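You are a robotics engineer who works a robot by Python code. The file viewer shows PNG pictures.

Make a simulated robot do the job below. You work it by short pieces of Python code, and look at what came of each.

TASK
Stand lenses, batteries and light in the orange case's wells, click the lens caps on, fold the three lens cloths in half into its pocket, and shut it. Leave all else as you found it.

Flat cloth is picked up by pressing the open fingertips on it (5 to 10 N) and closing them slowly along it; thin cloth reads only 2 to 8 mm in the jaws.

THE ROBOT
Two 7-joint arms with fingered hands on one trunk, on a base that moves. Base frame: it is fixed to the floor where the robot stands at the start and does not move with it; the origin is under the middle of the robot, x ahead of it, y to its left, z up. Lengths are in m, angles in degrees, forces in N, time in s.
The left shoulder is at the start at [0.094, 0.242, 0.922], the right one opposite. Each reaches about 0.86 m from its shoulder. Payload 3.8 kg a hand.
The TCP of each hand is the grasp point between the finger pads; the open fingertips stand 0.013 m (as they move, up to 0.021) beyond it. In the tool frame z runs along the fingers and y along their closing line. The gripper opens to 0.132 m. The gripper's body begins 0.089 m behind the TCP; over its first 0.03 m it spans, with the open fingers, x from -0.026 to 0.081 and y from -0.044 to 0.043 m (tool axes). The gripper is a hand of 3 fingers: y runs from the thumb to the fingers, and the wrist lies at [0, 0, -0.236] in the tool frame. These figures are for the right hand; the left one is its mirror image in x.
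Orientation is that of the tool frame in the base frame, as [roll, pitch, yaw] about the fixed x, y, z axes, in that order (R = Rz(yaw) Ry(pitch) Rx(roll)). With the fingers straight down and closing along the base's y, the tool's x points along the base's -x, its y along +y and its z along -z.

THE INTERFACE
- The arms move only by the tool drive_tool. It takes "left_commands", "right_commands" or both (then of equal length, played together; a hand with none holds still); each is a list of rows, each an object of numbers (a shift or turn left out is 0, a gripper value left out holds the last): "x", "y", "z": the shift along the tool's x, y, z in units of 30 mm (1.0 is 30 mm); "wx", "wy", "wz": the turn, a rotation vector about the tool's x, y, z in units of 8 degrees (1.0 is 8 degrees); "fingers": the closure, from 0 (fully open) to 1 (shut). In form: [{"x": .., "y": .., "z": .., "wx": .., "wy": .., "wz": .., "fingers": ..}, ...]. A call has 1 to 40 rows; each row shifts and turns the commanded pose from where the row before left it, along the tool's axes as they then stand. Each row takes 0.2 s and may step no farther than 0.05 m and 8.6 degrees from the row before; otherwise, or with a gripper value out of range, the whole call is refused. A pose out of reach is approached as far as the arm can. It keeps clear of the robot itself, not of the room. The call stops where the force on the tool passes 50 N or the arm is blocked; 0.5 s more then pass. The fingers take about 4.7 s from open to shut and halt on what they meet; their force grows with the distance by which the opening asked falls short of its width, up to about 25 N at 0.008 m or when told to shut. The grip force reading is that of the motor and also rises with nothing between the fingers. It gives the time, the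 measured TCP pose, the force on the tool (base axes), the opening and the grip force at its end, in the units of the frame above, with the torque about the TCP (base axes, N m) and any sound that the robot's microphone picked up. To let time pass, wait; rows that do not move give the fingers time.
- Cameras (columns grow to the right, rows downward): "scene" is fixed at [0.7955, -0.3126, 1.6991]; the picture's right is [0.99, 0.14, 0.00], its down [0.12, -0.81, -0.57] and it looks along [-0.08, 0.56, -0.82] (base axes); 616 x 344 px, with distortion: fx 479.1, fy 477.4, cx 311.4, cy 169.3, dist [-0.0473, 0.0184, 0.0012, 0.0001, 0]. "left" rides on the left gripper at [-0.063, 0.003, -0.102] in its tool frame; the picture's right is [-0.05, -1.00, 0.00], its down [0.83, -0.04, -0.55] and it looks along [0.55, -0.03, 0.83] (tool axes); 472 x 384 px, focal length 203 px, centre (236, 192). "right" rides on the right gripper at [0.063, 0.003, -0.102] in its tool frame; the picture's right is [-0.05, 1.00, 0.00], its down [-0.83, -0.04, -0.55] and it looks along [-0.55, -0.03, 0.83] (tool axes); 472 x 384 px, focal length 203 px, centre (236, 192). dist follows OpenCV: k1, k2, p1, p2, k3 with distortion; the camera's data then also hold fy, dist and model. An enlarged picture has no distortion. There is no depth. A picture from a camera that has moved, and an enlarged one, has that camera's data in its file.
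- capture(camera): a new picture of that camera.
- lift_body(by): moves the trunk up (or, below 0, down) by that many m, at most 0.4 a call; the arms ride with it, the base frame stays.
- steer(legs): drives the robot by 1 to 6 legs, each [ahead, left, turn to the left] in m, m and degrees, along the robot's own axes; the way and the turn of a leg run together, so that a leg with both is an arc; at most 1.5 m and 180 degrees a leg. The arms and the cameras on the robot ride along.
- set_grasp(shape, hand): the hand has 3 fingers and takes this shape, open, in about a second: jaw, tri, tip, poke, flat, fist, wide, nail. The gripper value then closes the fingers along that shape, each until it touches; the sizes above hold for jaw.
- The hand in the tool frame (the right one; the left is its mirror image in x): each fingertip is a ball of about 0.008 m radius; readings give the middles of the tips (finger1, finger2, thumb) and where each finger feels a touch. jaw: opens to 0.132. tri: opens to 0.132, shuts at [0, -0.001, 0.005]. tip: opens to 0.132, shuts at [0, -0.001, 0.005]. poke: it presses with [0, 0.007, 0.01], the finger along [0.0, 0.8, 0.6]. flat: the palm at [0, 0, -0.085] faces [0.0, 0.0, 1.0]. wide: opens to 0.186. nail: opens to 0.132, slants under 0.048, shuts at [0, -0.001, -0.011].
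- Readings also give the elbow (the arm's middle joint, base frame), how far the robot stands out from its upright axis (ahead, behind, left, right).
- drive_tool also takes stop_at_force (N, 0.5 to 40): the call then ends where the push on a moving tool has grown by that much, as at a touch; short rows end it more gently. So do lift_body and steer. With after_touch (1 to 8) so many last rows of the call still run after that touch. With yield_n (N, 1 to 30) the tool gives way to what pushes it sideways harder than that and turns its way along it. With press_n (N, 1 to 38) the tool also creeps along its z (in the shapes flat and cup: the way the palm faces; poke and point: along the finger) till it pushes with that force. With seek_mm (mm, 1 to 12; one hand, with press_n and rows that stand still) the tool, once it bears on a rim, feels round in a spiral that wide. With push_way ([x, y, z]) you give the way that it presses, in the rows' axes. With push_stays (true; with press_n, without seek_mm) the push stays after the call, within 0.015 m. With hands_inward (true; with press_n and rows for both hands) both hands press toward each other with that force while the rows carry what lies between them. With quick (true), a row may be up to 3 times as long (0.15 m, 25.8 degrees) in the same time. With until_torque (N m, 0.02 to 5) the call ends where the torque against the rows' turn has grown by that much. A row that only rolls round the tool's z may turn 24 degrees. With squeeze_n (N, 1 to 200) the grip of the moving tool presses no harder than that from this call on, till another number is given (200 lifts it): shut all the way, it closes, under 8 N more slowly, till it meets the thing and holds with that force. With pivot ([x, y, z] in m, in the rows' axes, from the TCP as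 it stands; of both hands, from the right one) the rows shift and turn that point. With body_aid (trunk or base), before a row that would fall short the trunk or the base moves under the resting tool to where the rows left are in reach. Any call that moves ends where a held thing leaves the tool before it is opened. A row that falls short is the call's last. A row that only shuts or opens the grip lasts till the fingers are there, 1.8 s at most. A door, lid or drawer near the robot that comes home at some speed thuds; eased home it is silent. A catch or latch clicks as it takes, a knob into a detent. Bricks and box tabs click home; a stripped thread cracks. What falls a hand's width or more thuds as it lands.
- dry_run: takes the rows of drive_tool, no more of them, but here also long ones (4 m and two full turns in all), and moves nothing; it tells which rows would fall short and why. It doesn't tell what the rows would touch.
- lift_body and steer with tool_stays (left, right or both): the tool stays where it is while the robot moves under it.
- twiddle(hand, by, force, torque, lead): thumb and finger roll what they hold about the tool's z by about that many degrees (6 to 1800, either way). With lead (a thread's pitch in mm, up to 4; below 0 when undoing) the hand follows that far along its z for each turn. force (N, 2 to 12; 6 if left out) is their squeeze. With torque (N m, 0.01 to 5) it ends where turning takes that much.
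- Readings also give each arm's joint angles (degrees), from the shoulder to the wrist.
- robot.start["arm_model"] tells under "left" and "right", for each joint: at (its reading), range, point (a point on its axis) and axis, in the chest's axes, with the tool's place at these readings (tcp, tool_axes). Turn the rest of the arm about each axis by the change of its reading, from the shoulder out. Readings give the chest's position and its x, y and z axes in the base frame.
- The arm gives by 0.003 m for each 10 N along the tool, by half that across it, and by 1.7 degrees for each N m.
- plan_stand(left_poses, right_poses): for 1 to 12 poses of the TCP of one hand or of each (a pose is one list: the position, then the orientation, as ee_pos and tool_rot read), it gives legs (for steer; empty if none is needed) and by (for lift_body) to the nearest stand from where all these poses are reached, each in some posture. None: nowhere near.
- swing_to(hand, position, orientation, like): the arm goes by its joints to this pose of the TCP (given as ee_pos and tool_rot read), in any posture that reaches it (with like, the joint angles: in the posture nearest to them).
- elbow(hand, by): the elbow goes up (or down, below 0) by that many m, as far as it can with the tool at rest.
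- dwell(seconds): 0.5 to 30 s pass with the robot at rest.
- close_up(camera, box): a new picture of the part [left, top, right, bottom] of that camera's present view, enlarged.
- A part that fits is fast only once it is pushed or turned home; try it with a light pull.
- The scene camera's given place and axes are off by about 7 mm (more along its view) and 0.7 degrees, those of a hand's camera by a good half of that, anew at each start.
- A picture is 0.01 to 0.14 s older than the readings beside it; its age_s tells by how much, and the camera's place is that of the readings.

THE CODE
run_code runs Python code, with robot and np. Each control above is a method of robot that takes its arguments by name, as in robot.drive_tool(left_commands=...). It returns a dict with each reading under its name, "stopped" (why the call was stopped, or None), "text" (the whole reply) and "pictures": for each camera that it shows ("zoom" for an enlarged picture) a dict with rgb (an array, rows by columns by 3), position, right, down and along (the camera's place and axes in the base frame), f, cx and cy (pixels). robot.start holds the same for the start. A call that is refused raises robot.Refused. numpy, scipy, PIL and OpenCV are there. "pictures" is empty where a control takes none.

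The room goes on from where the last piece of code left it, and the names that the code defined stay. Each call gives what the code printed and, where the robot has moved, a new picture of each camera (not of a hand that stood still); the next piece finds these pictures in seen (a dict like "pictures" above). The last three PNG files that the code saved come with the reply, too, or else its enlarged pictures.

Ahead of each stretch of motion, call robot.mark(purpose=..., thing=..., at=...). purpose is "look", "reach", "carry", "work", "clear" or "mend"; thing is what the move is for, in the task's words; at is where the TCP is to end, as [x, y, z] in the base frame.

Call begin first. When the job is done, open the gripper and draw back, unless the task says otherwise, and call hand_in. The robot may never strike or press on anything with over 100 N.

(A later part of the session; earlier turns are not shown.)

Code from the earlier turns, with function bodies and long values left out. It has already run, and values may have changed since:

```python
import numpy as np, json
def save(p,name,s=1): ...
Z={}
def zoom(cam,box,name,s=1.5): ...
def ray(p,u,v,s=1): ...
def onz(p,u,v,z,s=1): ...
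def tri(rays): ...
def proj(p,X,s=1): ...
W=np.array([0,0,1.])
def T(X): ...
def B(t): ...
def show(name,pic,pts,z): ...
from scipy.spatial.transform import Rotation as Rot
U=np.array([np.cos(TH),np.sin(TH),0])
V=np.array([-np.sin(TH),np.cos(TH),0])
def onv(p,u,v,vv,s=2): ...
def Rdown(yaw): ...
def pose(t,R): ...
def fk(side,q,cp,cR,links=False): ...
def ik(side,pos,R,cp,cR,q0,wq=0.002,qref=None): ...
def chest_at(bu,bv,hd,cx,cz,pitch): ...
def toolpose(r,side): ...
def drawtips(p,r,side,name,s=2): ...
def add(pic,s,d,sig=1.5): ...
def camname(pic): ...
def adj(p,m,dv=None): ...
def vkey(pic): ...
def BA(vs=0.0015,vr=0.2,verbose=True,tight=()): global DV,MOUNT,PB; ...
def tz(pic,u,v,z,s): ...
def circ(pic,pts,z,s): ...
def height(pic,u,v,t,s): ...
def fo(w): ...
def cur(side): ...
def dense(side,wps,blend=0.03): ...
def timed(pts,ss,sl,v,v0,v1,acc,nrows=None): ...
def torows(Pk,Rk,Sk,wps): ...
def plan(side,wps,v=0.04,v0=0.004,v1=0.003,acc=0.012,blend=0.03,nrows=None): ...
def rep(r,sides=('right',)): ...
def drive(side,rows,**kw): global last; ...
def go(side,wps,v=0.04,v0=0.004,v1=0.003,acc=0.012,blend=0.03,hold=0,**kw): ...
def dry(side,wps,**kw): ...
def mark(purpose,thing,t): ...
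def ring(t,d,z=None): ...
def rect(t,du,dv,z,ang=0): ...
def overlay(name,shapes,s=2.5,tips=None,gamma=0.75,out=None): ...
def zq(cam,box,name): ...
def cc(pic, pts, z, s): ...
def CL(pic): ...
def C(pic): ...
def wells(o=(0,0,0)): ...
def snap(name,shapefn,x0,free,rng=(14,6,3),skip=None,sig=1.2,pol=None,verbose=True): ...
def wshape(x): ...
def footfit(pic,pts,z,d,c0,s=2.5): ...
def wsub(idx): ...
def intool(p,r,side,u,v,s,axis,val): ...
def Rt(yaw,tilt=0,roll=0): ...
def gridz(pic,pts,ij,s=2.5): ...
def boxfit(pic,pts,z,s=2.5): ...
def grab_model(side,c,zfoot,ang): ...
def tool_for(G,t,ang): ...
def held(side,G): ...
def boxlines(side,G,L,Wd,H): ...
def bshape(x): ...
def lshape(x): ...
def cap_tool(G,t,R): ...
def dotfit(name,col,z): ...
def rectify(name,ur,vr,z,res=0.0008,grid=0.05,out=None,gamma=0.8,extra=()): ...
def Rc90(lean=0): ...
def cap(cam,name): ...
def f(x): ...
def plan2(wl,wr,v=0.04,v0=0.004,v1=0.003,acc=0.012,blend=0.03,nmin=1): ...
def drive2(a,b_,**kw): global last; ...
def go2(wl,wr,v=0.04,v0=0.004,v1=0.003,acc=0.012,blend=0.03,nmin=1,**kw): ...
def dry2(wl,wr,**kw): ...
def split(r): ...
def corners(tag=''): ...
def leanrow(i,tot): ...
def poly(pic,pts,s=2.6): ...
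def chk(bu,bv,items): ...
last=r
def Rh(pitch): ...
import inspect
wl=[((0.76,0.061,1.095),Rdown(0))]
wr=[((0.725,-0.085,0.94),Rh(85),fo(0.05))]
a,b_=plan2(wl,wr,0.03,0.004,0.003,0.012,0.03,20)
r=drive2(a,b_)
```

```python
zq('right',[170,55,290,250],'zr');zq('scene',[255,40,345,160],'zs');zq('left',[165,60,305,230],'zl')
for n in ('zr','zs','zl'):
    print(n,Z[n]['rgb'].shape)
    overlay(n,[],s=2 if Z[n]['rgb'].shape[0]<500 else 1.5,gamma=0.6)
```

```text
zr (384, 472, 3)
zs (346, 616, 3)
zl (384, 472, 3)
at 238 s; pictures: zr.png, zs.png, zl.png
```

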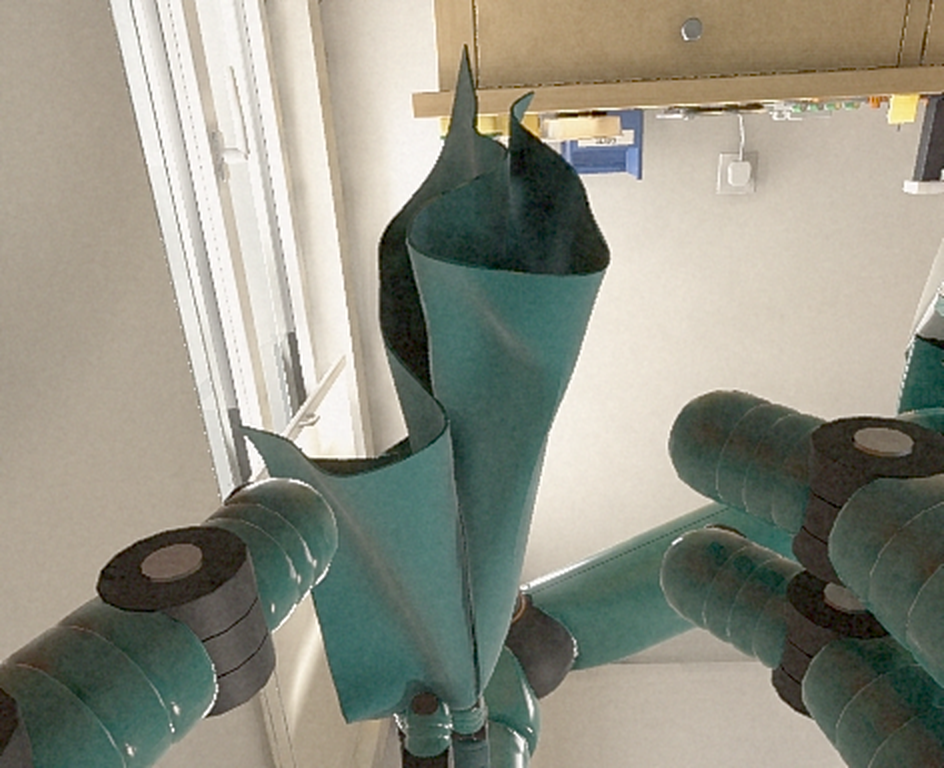

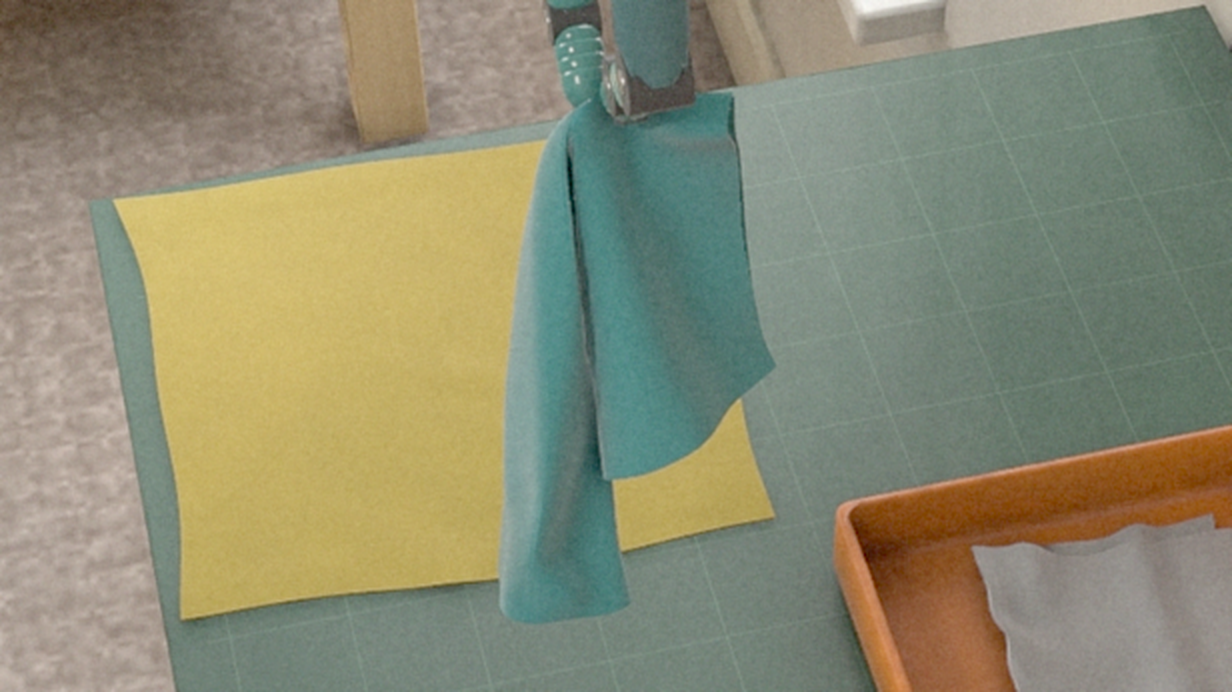

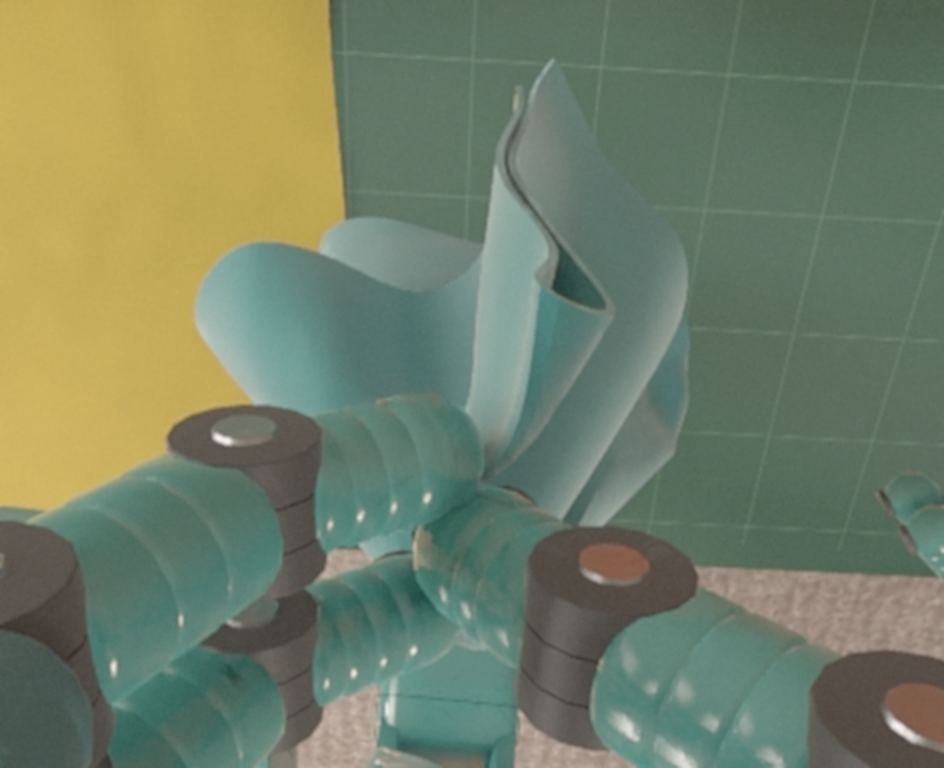

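```python
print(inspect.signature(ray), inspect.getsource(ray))
def tr(lst):
    X,e=tri([ray(C(n),x,y,s) for n,x,y,s in lst]);return T(X),np.round(e,4)
print('far end',tr([('zr',408,243,2),('zs',628,603,2)]))
print('near end',tr([('zr',608,262,2),('zs',501,607,2)]))
print('mid',tr([('zr',510,273,2),('zs',555,622,2)]))
print('left corner',tr([('zr',240,425,2),('zs',775,366,2),('zl',553,60,2)]))
print('top fold end',tr([('zr',347,722,2),('zs',733,94,2),('zl',610,312,2)]))
# previous view moved along with the left hand's yaw
def moved(name,new):
    p=dict(C(name));c=B(np.array([0.7604,0.061,1.0957]));M=Rot.from_euler('z',-90,degrees=True).as_matrix()
    p['position']=c+M@(np.array(p['position'])-c)
    for k in('right','down','along'):p[k]=M@np.array(p[k])
    return p
pm=moved('r0','r0m')
for nm,a1,a0 in(('A',(465,45),(492,479)),('B',(533,93),(515,482)),('A2',(465,45),(515,482)),('B2',(533,93),(492,479))):
    X,e=tri([ray(C('zr'),*a1,2),ray(pm,*a0,2)]);print(nm,T(X),np.round(e,4))
```

```text
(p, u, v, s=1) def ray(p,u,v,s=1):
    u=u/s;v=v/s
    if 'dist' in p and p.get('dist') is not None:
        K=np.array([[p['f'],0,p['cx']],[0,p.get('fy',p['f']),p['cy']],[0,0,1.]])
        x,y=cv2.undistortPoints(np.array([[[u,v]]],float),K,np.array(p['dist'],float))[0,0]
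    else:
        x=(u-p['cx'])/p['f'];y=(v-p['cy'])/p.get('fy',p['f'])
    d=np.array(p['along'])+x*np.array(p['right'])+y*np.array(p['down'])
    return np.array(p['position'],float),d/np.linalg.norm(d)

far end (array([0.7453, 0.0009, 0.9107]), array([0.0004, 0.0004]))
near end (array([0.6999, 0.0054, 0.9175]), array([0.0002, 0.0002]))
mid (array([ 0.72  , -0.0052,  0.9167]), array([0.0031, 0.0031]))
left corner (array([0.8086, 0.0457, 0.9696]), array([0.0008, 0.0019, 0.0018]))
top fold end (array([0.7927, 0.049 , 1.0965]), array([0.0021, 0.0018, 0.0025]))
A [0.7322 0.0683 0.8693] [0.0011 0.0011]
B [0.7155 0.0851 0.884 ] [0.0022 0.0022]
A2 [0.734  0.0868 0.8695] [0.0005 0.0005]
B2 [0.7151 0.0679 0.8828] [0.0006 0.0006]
at 238 s; pictures: none, as the robot has not moved
```

```python
M=np.array([U,V,W]).T
def Rfrom(xT,zT):
    x=np.array(xT,float);x/=np.linalg.norm(x);z=np.array(zT,float);z-=x*(x@z);z/=np.linalg.norm(z);y=np.cross(z,x)
    return M@np.array([x,y,z]).T
Rg=Rfrom((-0.18,-0.33,-0.92),(-0.06,0.94,-0.33))
Pg=np.array([0.7295,0.020,0.946])
def tipsh(P,R,w):
    out=[]
    for t in ([0.012,w/2+0.008,0.005],[-0.012,w/2+0.008,0.005],[0,-w/2-0.009,0.004]):
        X=B(P)+R@np.array(t)
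        for a,b in ((U,V),(U,W),(V,W)):
            out.append(np.array([X+0.008*(np.cos(k)*a+np.sin(k)*b) for k in np.linspace(0,2*np.pi,24)]))
    return out
sh=tipsh(Pg,Rg,0.062)+[np.array([B(Pg)-0.012*Rg[:,2]+0.037*Rg[:,0],B(Pg)-0.012*Rg[:,2],B(Pg)-0.012*Rg[:,2]-0.14*Rg[:,0]])]
for n in('zr','zs','zl'): overlay(n,sh,s=2,gamma=0.6)
print(np.linalg.norm(Pg-np.array([0.7604,0.061,1.096])))
dry('right',[(Pg-0.04*T(Rg[:,2]),Rg,fo(0.062)),(Pg,Rg,fo(0.062))])
```

```text
0.15854277025459104
7 every row is in reach
right fingertips at the last pose, as now bent (base frame): [[0.637, 0.278, 0.939], [0.638, 0.286, 0.961], [0.699, 0.305, 0.938]]
at 238 s; pictures: scene, zr.png, zs.png, zl.png
```

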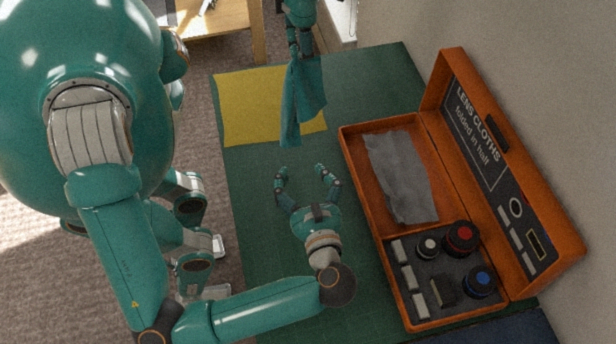

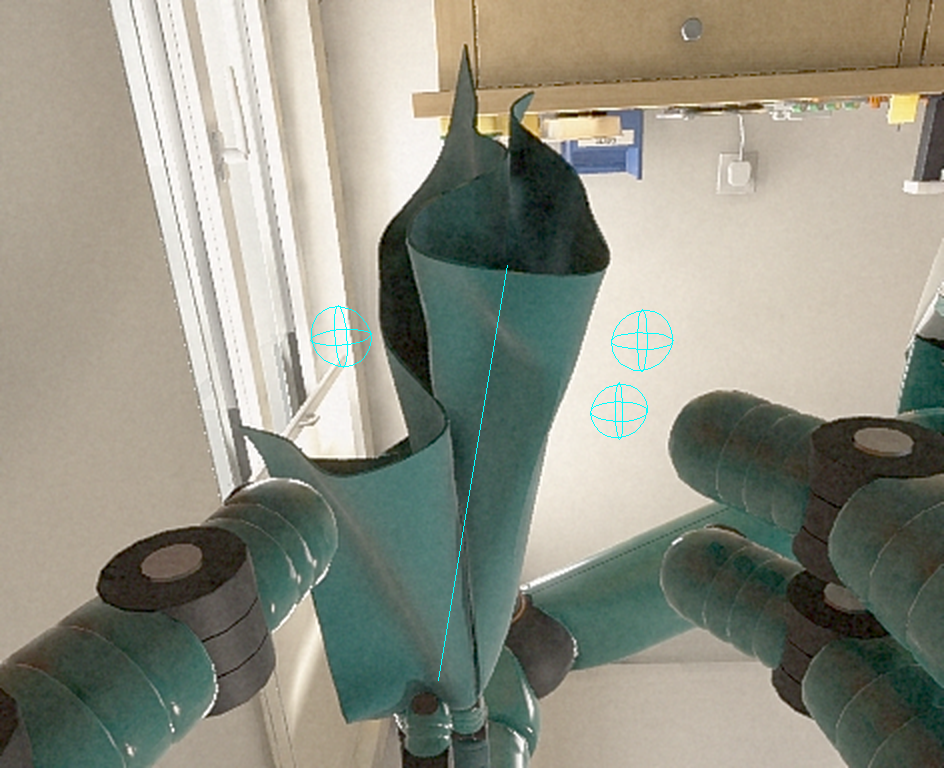

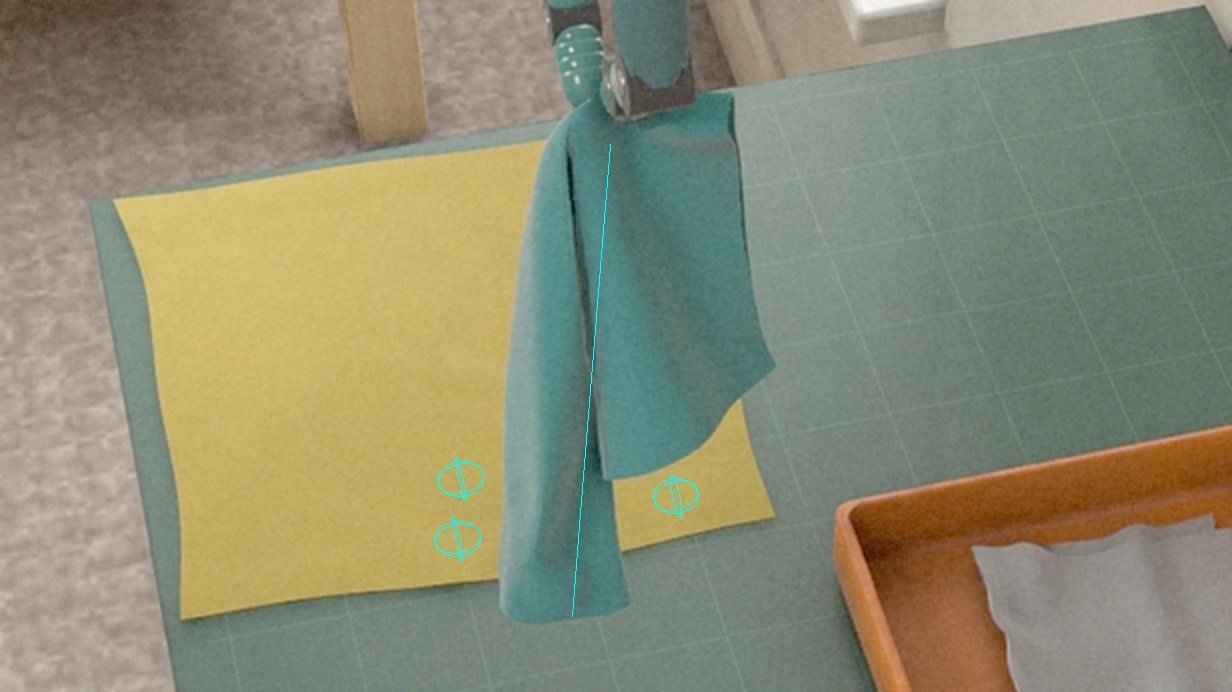

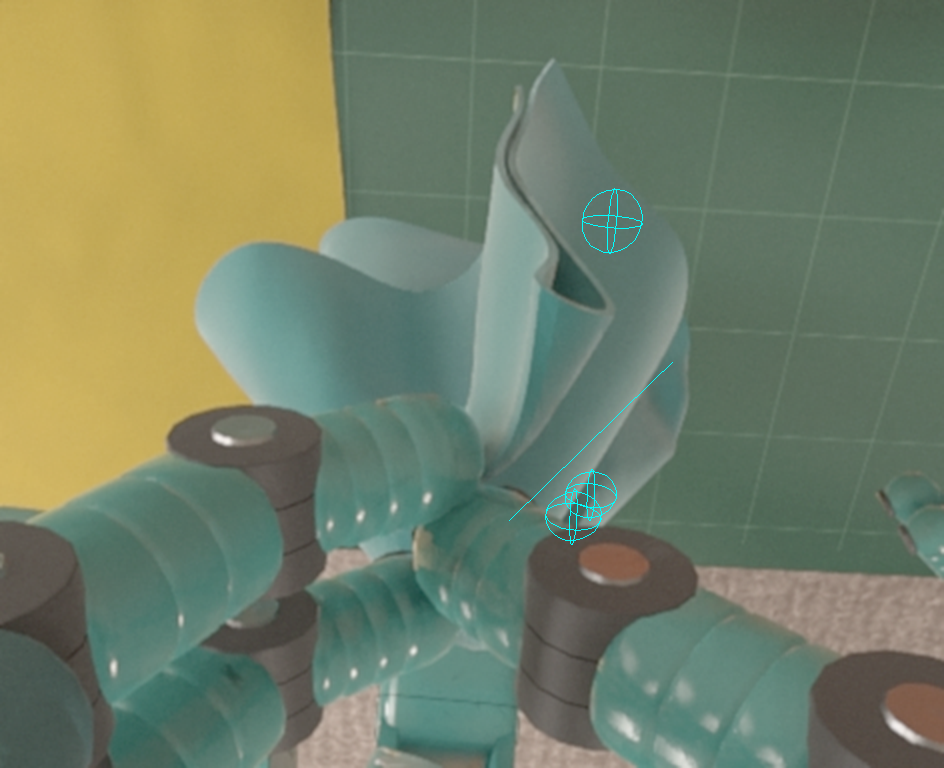

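```python
print('flap',tr([('zr',447,425,2),('zs',605,478,2)]))
Pg=np.array([0.727,0.020,0.9435])
mark('mend','teal lens cloth',Pg)
r=go('right',[(Pg-0.045*T(Rg[:,2]),Rg,fo(0.06)),(Pg,Rg,fo(0.06))],v=0.02,acc=0.006)
zq('right',[150,90,330,260],'zr');zq('scene',[255,60,345,180],'zs')
overlay('zr',[],s=2,gamma=0.6,tips='right');overlay('zs',[],s=2,gamma=0.6,tips='right')
```

```text
flap (array([0.7418, 0.0184, 0.9611]), array([0.0001, 0.0001]))
right t 240.0 T [0.7271 0.0207 0.9433] yaw 89.7 z [-0.059  0.942 -0.33 ] F [-0.1  0.1 -0.1] w 0.059 g 0.0 q [22.3, 46.0, 3.3, 119.2, 113.4, -78.9, -136.1]
  stopped: None {"right joints allow a turn about the tool's z of": [350.0, -40.0], 'stops so far': 1}
at 240 s; pictures: scene, right, zr.png, zs.png
```

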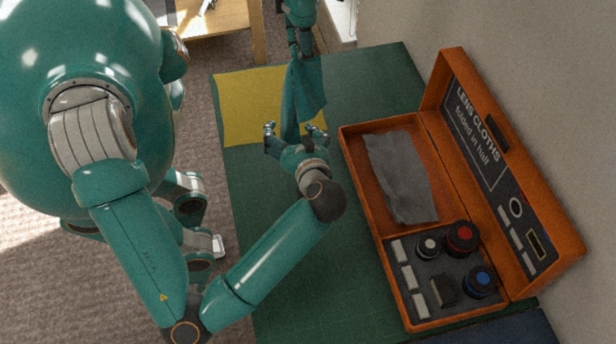

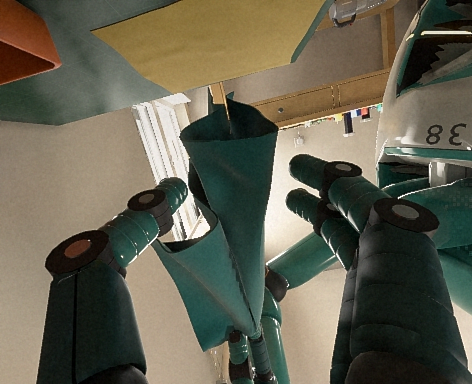

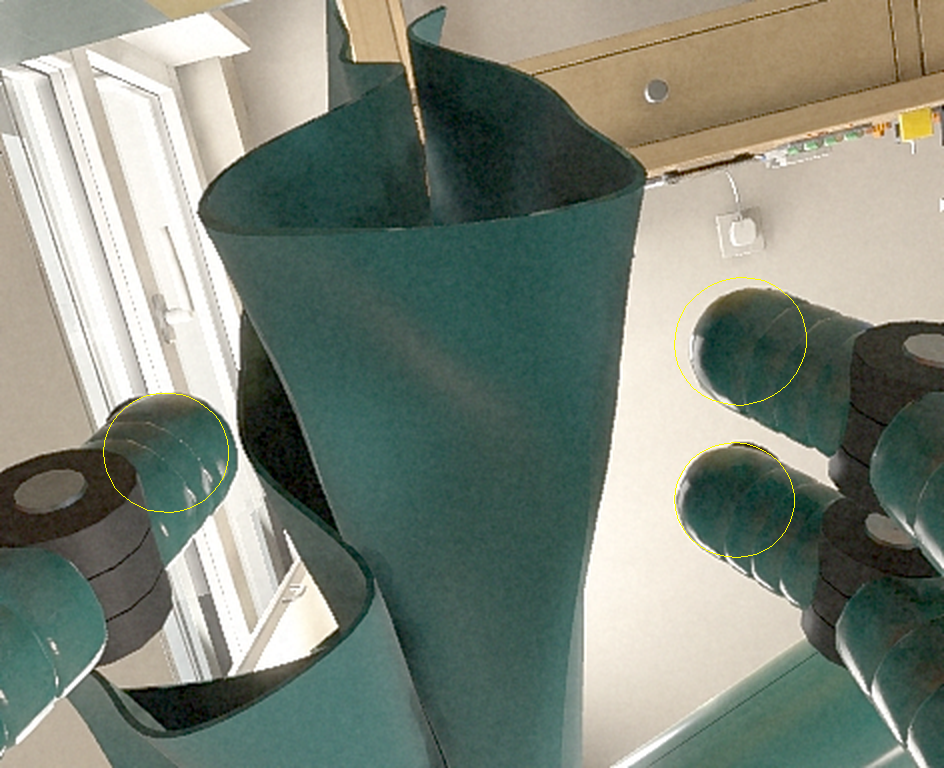

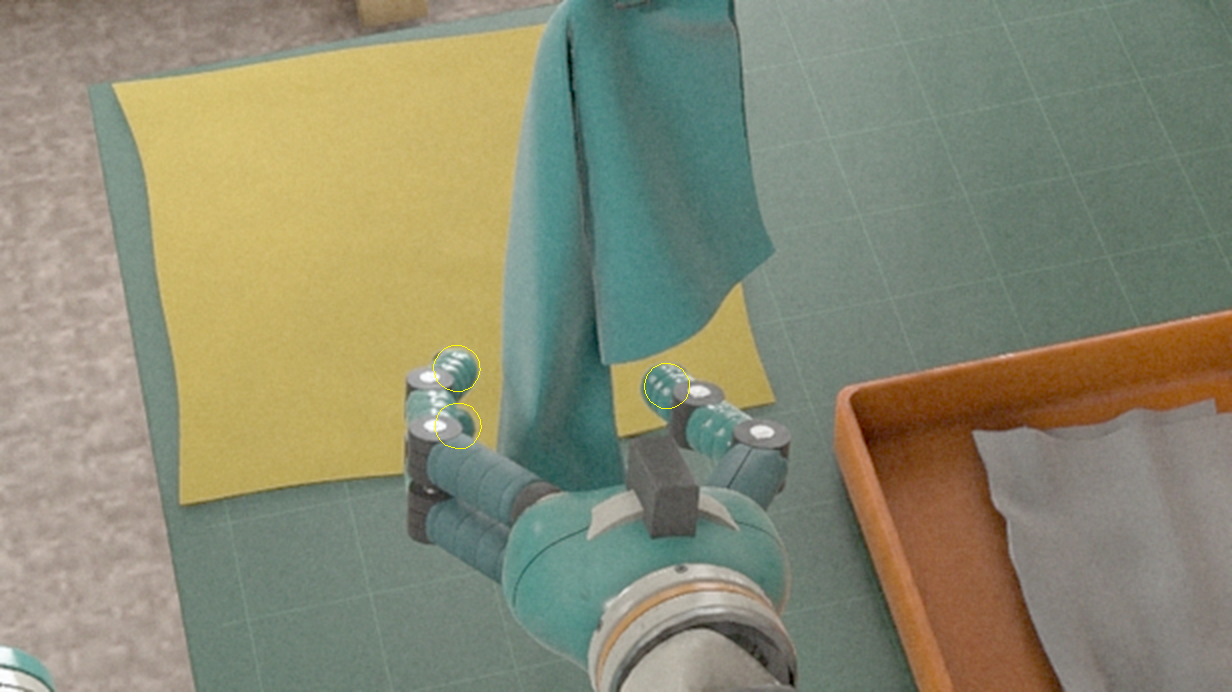

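```python
rows=[{'fingers':float(f)} for f in np.linspace(fo(0.05),1.0,8)]+[{'fingers':1.0}]*2
r=drive('right',rows,squeeze_n=20)
print(r['right_fingertips'],r['left_gripper_width'])
zq('right',[150,90,330,260],'zr');zq('scene',[255,60,345,180],'zs')
overlay('zr',[],s=2,gamma=0.6,tips='right');overlay('zs',[],s=2,gamma=0.6,tips='right')
```

```text
right t 242.9 T [0.7269 0.0203 0.9433] yaw 89.7 z [-0.059  0.942 -0.33 ] F [-0.2 -0.   0.1] w 0.007 g 20.0 q [22.2, 46.1, 3.3, 119.2, 113.5, -78.9, -136.1]
  stopped: None {'left_mean force': [0.27, -0.16, -0.33], 'right_mean force': [-0.01, -0.07, 0.04], "right joints allow a turn about the tool's z of": [350.0, -40.0], 'stops so far': 1}
[[0.0115, 0.0083, 0.0046], [-0.0122, 0.008, 0.003], [0.0001, -0.0033, -0.0004]] 0.0053
at 243 s; pictures: scene, right, zr.png, zs.png
```

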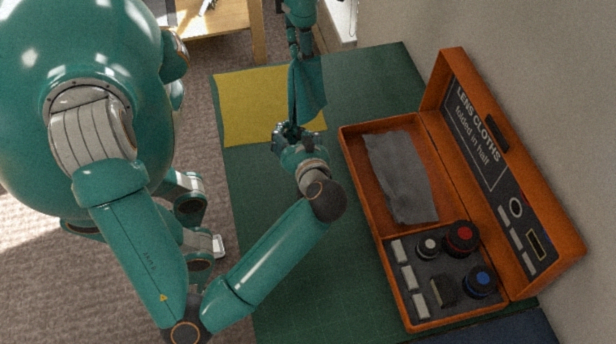

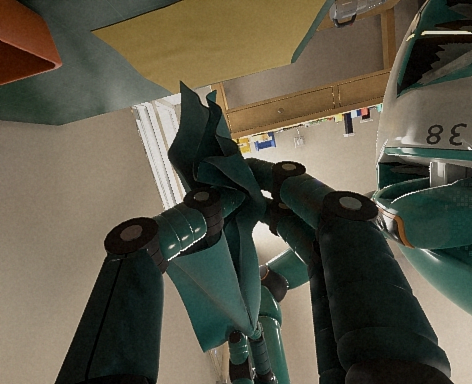

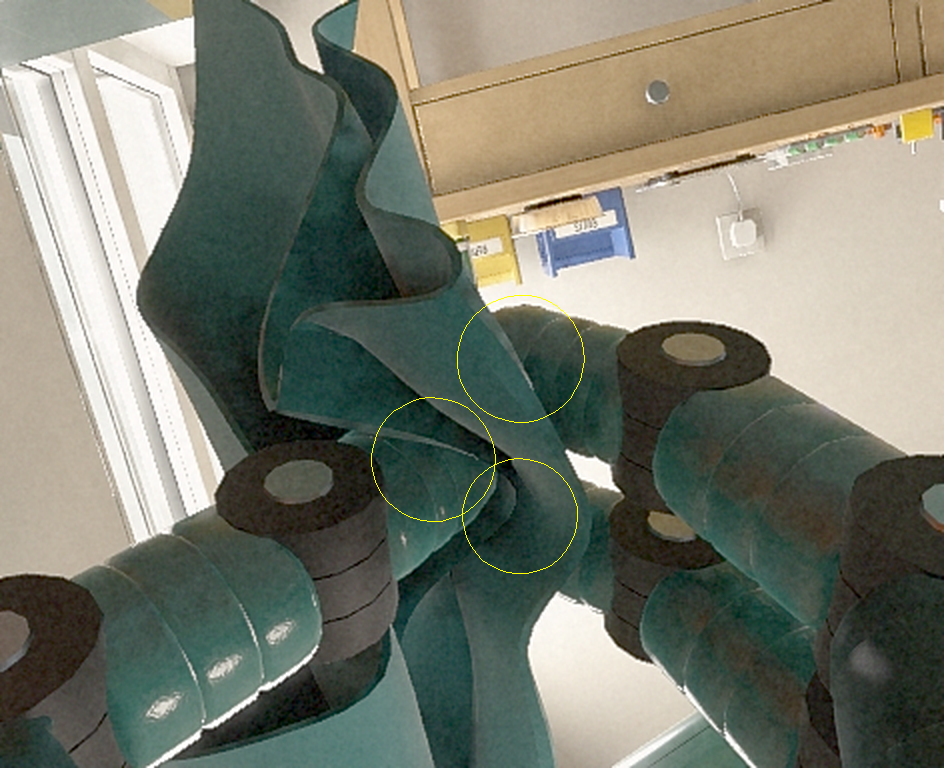

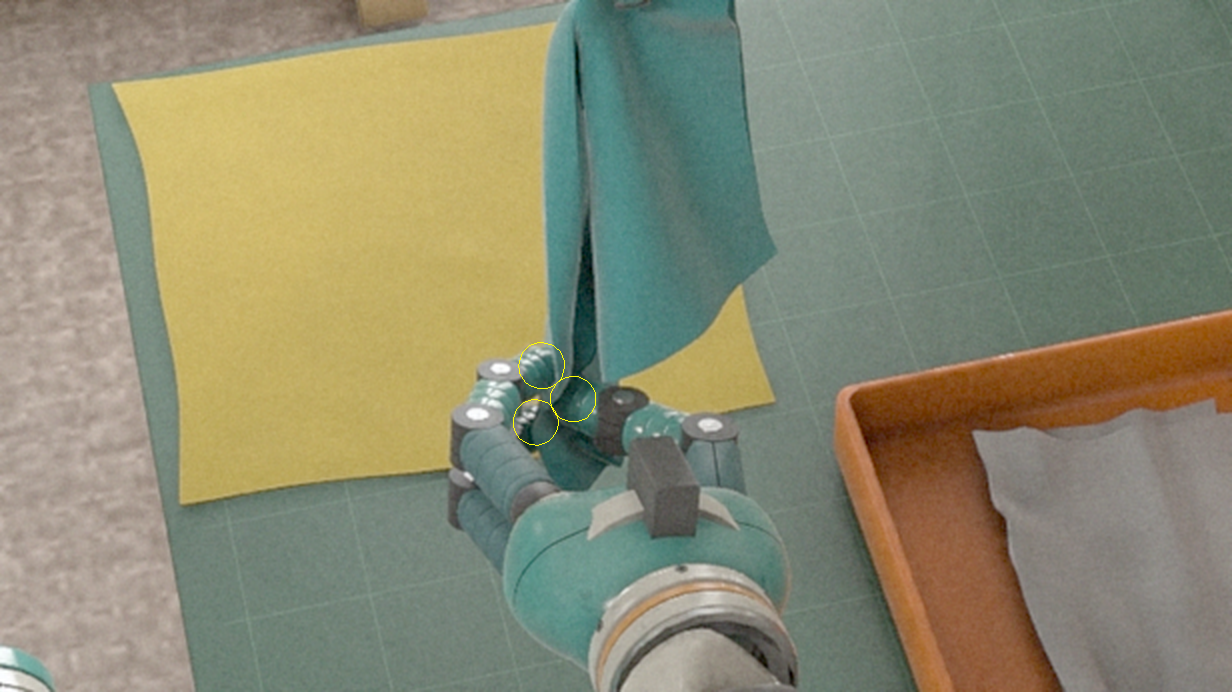

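```python
from scipy.spatial.transform import Slerp
def rows_from(poses):
    out=[]
    for (p0,Ra),(p1,Rb) in zip(poses[:-1],poses[1:]):
        d=Ra.T@(B(p1)-B(p0))/0.03;w=np.degrees(Rot.from_matrix(Ra.T@Rb).as_rotvec())/8
        out.append(dict(zip(('x','y','z','wx','wy','wz'),[float(k) for k in (*d,*w)])))
    return out
pl,Rl=cur('left');pr,Rr=cur('right')
pl1=np.array([0.78,0.030,1.005]);d0=pr-pl;L0=np.linalg.norm(d0);d0/=L0;d1=np.array([0,-1.,0])
N=26;ss=np.linspace(0,1,N+1);ss=ss-np.sin(2*np.pi*ss)/(2*np.pi)*0.85
sl=Slerp([0,1],Rot.from_matrix([Rl,Rc90(0)]));sr=Slerp([0,1],Rot.from_matrix([Rr,Rc90(0)]))
ax=np.cross(d0,d1);ang=np.arcsin(np.linalg.norm(ax));ax/=np.linalg.norm(ax)
PL=[];PR=[]
for s in np.clip(ss,0,1):
    p=pl+(pl1-pl)*s;L=L0+(0.158-L0)*s-0.007*np.sin(np.pi*s)**0.5 if 0<s<1 else L0+(0.158-L0)*s
    PL.append((p,sl(s).as_matrix()));PR.append((p+L*Rot.from_rotvec(ax*ang*s).apply(d0),sr(s).as_matrix()))
a=rows_from(PL);b_=rows_from(PR)
print(max(abs(x['wz']) for x in a), PR[N//2][0],PR[-1][0])
r=robot.dry_run(left_commands=a,right_commands=b_);print(r['text'])
if 'every row' in r['text']:
    mark('mend','teal lens cloth',PR[-1][0])
    r=drive2(a,b_)
    cap('scene','s1');cap('left','l1');cap('right','r1')
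    overlay('s1',[],s=2.2);overlay('l1',[],s=2);overlay('r1',[],s=2)
```

```text
0.7986796617311137 [ 0.7502 -0.0752  0.9592] [ 0.78  -0.128  1.005]
every row is in reach
left fingertips at the last pose, as now bent (base frame): [[0.704, 0.326, 1.002], [0.712, 0.304, 1.002], [0.717, 0.319, 1.005]]
right fingertips at the last pose, as now bent (base frame): [[0.769, 0.156, 1.001], [0.76, 0.179, 1.001], [0.776, 0.172, 1.005]]
left t 249.1 T [0.7804 0.0298 1.0041] yaw 89.9 z [ 0.005 -0.    -1.   ] F [ 0.1 -0.4 -0.1] w 0.0031 g 19.9 q [125.5, 20.1, -80.4, 81.0, -72.5, 86.3, 86.7]
right t 249.1 T [ 0.781  -0.1284  1.0044] yaw 90.2 z [ 0.002  0.002 -1.   ] F [-0.1 -0.4 -0.1] w 0.0053 g 19.9 q [77.8, 83.1, -39.3, 118.8, 100.9, -102.5, -123.6]
  stopped: None {"left joints allow a turn about the tool's z of": [260.0, -90.0], "right joints allow a turn about the tool's z of": [290.0, -50.0], 'stops so far': 1}
at 249 s; pictures: scene, right, left, s1.png, l1.png, r1.png
```

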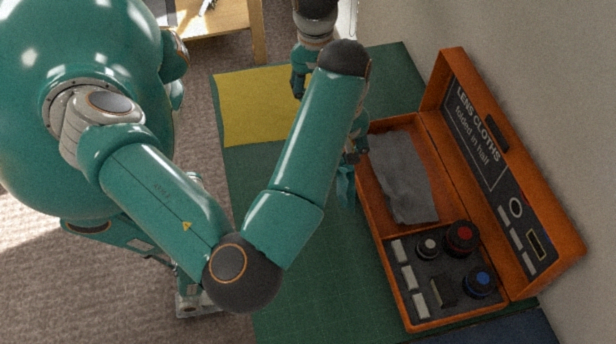

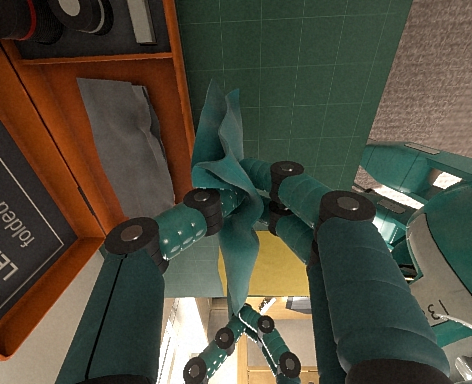

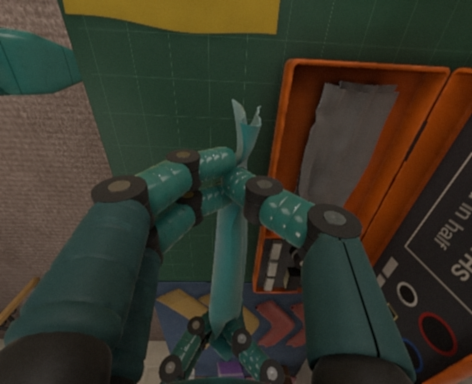

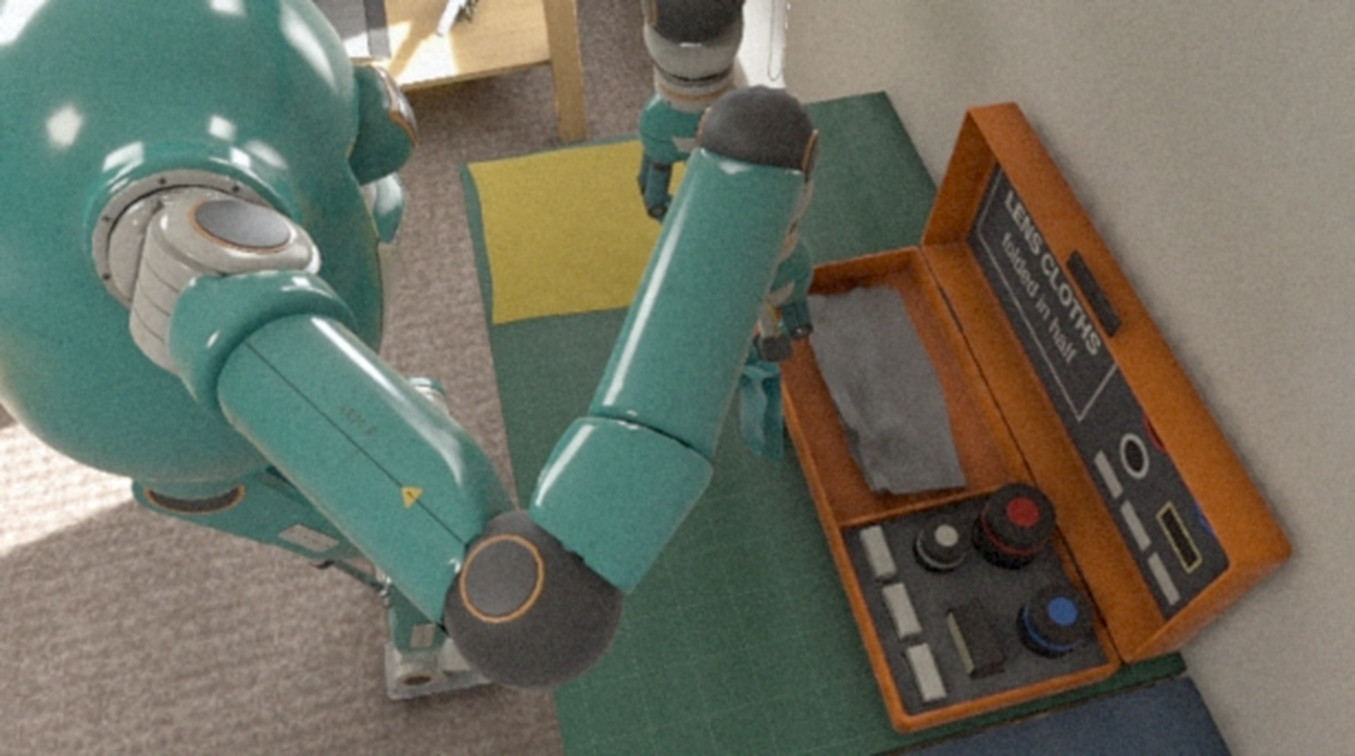

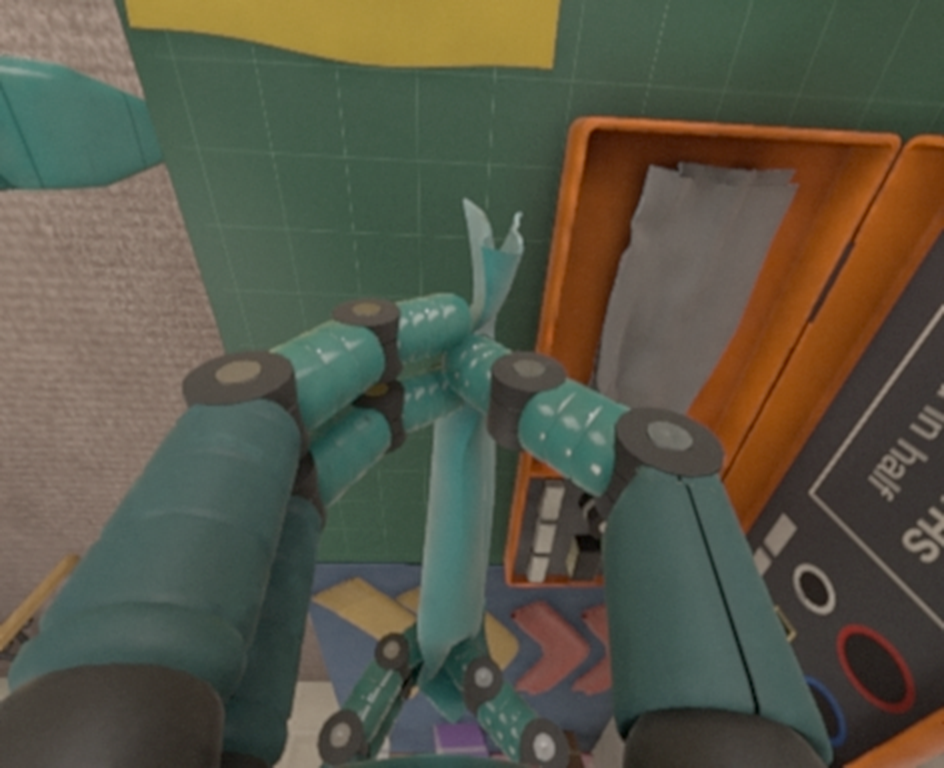

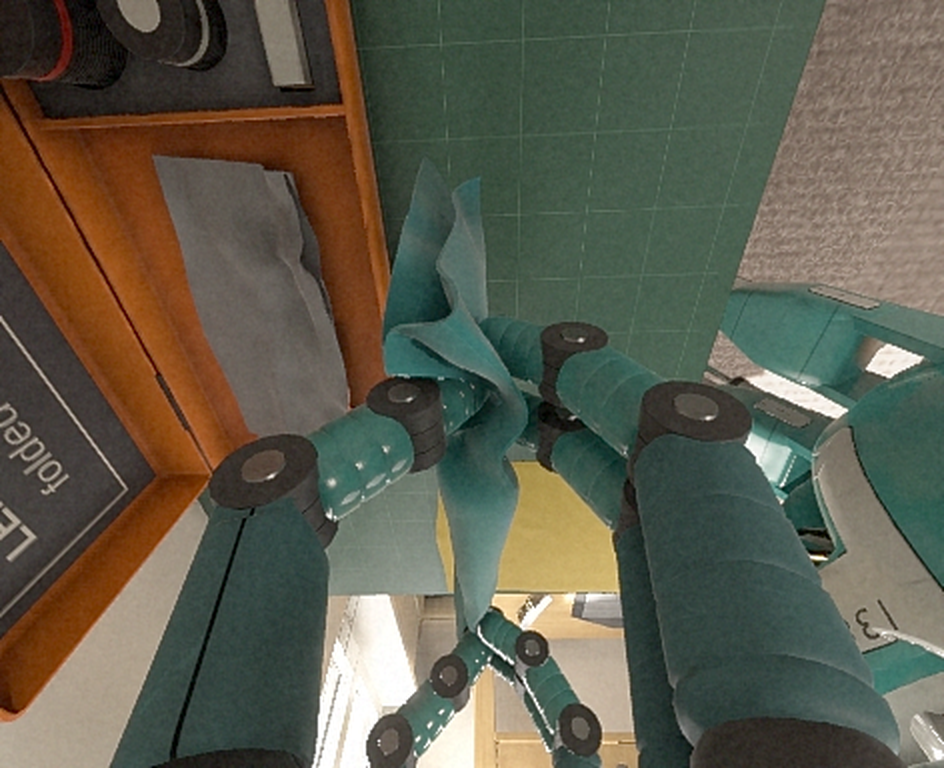

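```python
zq('right',[200,270,280,340],'zr');zq('left',[190,85,290,200],'zl');zq('left',[190,200,270,370],'zl2')
overlay('zr',[],s=2,gamma=0.6,tips='left');overlay('zl',[],s=2,gamma=0.6,tips='left');overlay('zl2',[],s=2,gamma=0.6,tips='right')
print(last['left_fingertips'],last['right_fingertips'])
```

```text
[[-0.012, 0.0058, 0.0039], [0.0125, 0.0055, 0.0045], [0.0008, -0.0032, 0.0]] [[0.0121, 0.0069, 0.0041], [-0.0124, 0.0073, 0.0046], [-0.0002, -0.0044, 0.0008]]
at 251 s; pictures: zr.png, zl.png, zl2.png
```

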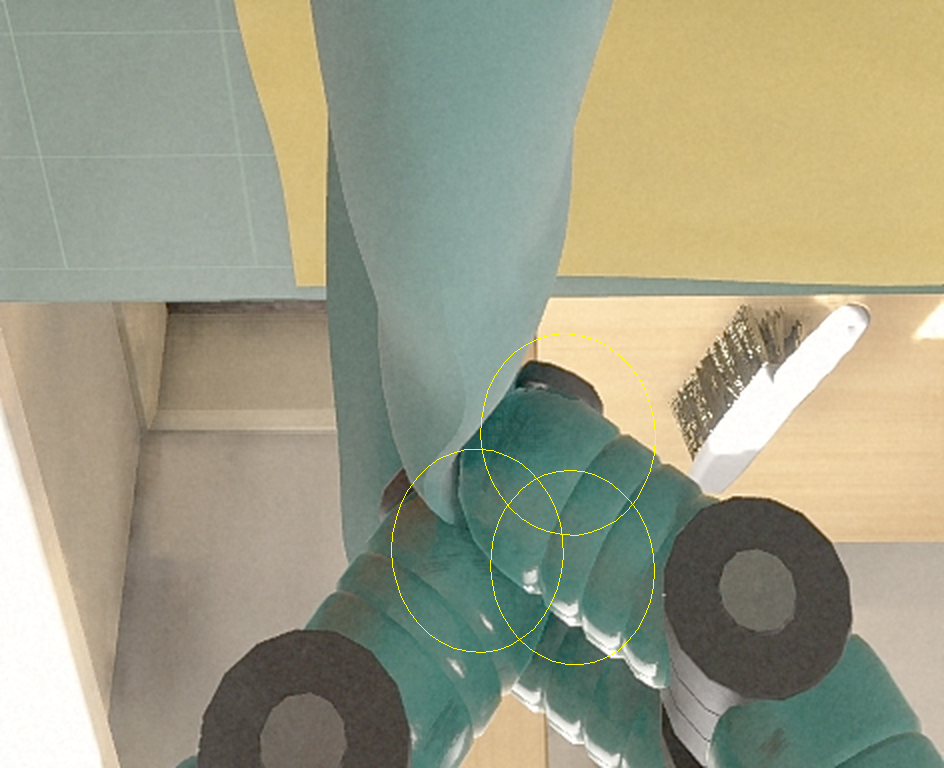

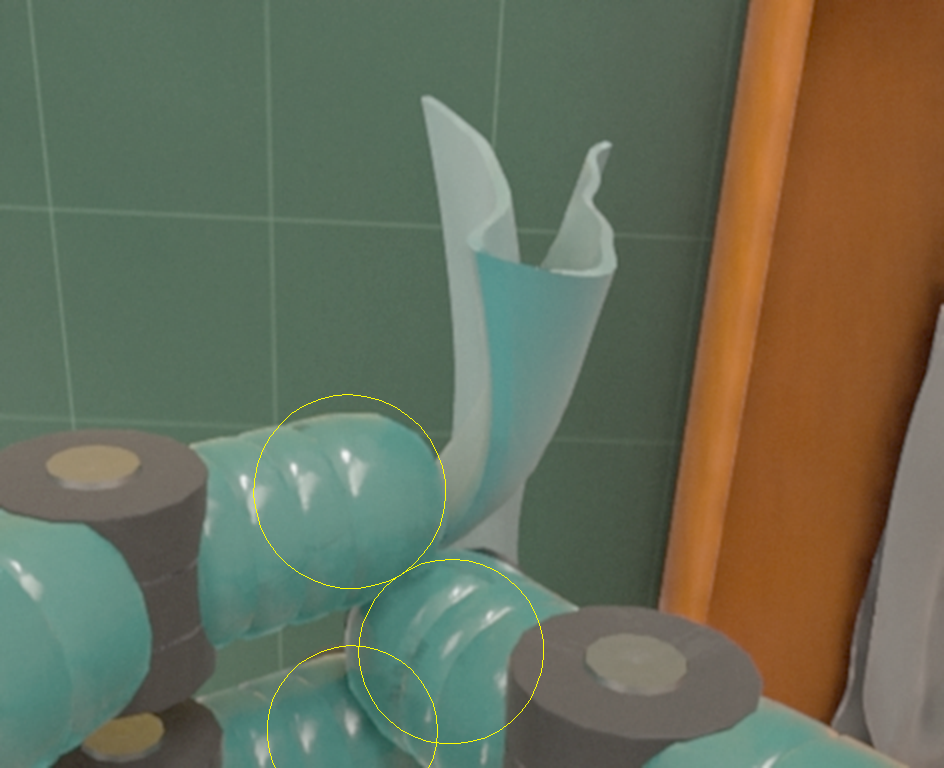

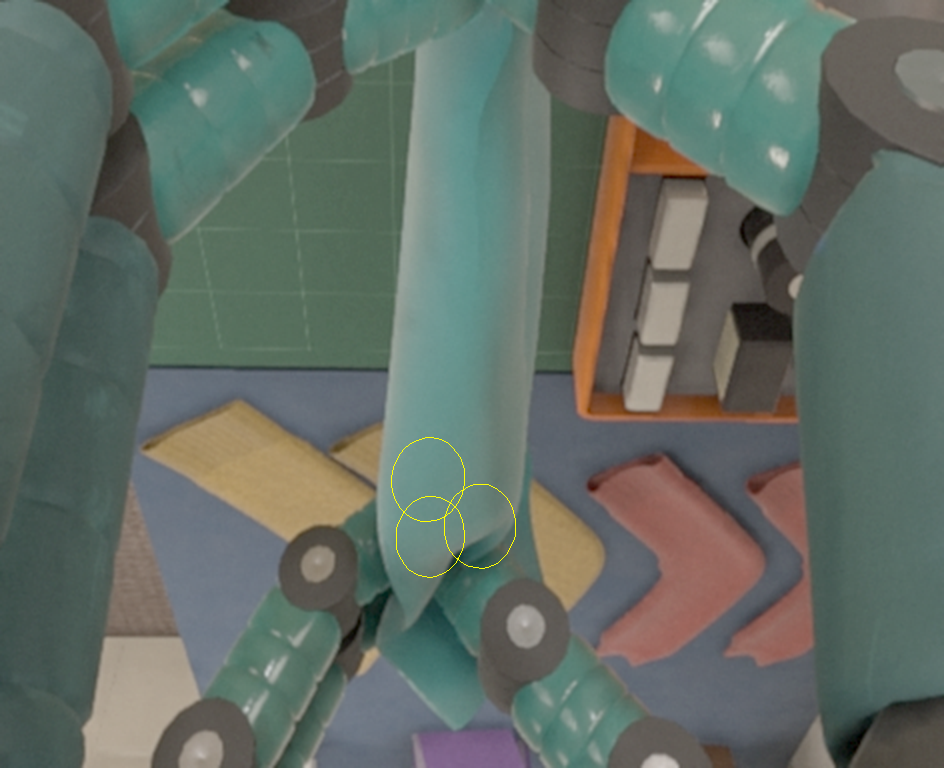

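```python
zq('scene',[315,140,385,220],'zs');zq('right',[180,70,270,200],'zr')
overlay('zs',[],s=2,gamma=0.6);overlay('zr',[],s=2,gamma=0.6)
for z in (0.875,0.89):
    print(z,tz('zl',427,98,z,2),tz('zl',607,145,z,2),tz('r1',425,158,z+0.025,2),tz('r1',479,178,z+0.025,2))
print('fold end left',tz('zl',545,270,0.995,2))
print('pocket left wall',tz('l1',700,128,0.822,2),'grey L',tz('l1',650,166,0.794,2),tz('l1',795,172,0.794,2),'divider',tz('r1',200,122,0.817,2),'grey R',tz('r1',155,157,0.794,2),tz('r1',292,172,0.794,2))
```

```text
0.875 [0.7806 0.0526 0.875 ] [0.8095 0.0469 0.875 ] [ 0.8002 -0.1788  0.9   ] [ 0.7768 -0.1699  0.9   ]
0.89 [0.7805 0.055  0.89  ] [0.8075 0.0496 0.89  ] [ 0.7987 -0.18    0.915 ] [ 0.777  -0.1718  0.915 ]
fold end left [0.7899 0.0594 0.995 ]
pocket left wall [0.9178 0.0887 0.822 ] grey L [0.905  0.0656 0.794 ] [1.0062 0.0661 0.794 ] divider [ 0.9403 -0.1963  0.817 ] grey R [ 0.9915 -0.1783  0.794 ] [ 0.9027 -0.1657  0.794 ]
at 251 s; pictures: zs.png, zr.png
```

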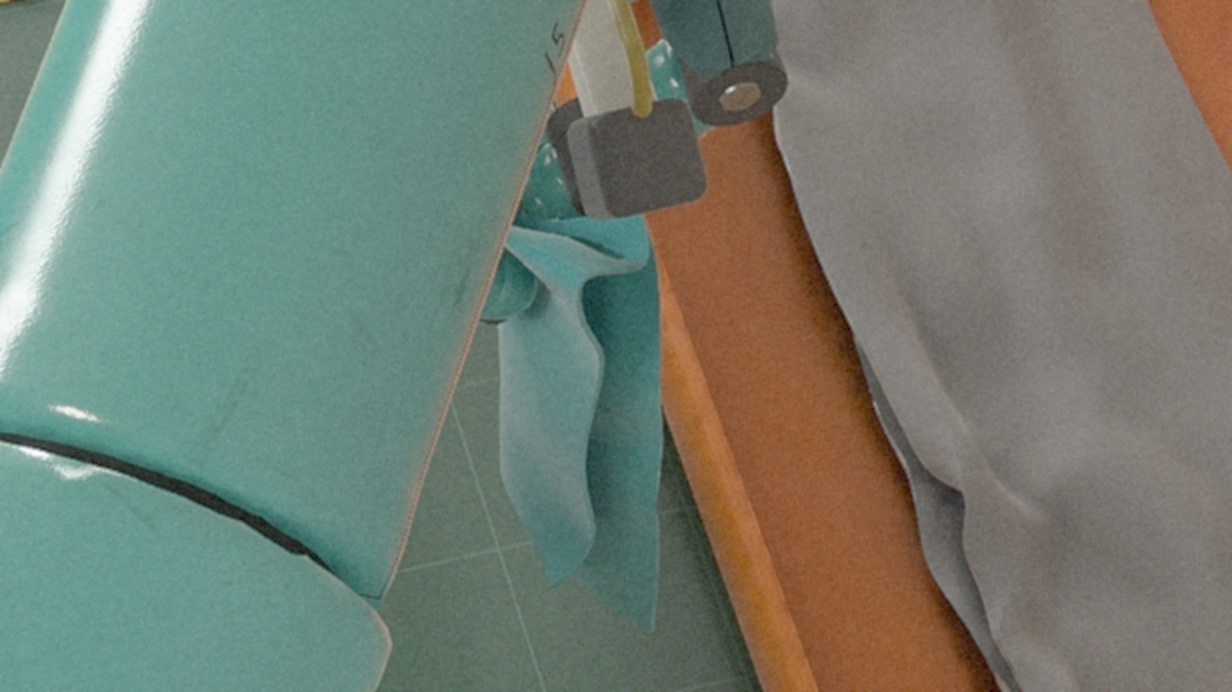

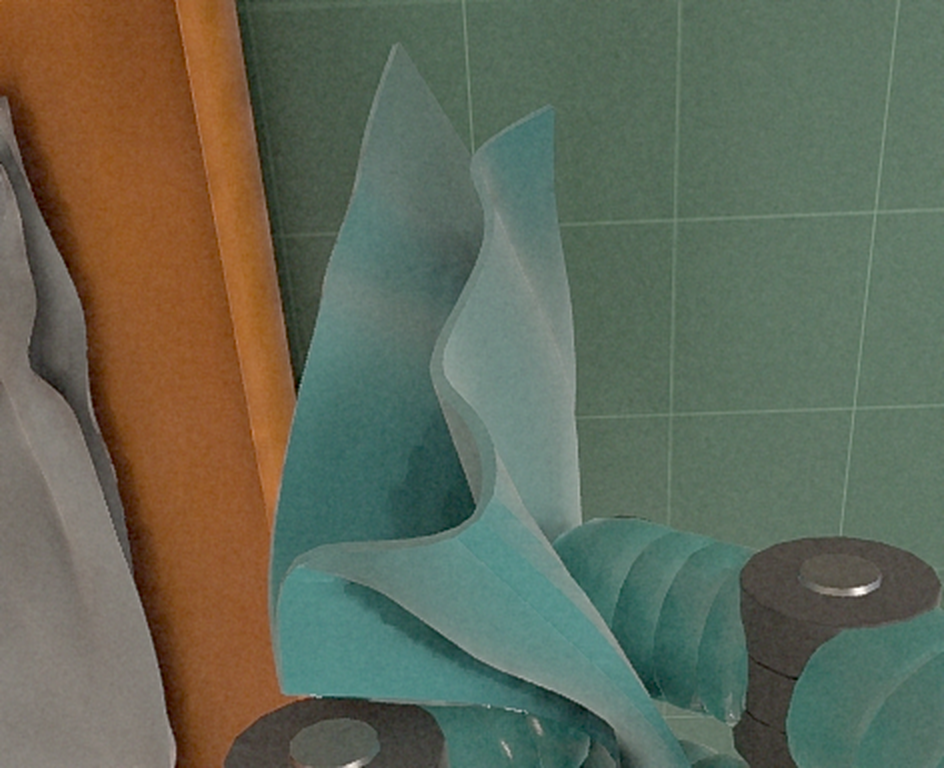

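```python
print(tr([('zr',397,44,2),('zs',652,633,2)]),tr([('zr',552,106,2),('zs',553,588,2)]),tr([('zr',295,566,2),('zs',645,268,2)]),tr([('zr',285,692,2),('zs',645,218,2)]))
```

```text
(array([ 0.7997, -0.1814,  0.9133]), array([0.0009, 0.0009])) (array([ 0.7785, -0.1752,  0.9319]), array([0.0008, 0.0008])) (array([ 0.8044, -0.1439,  0.9983]), array([0., 0.])) (array([ 0.8425, -0.0502,  0.872 ]), array([0.0001, 0.0001]))
at 251 s; pictures: none, as the robot has not moved
```

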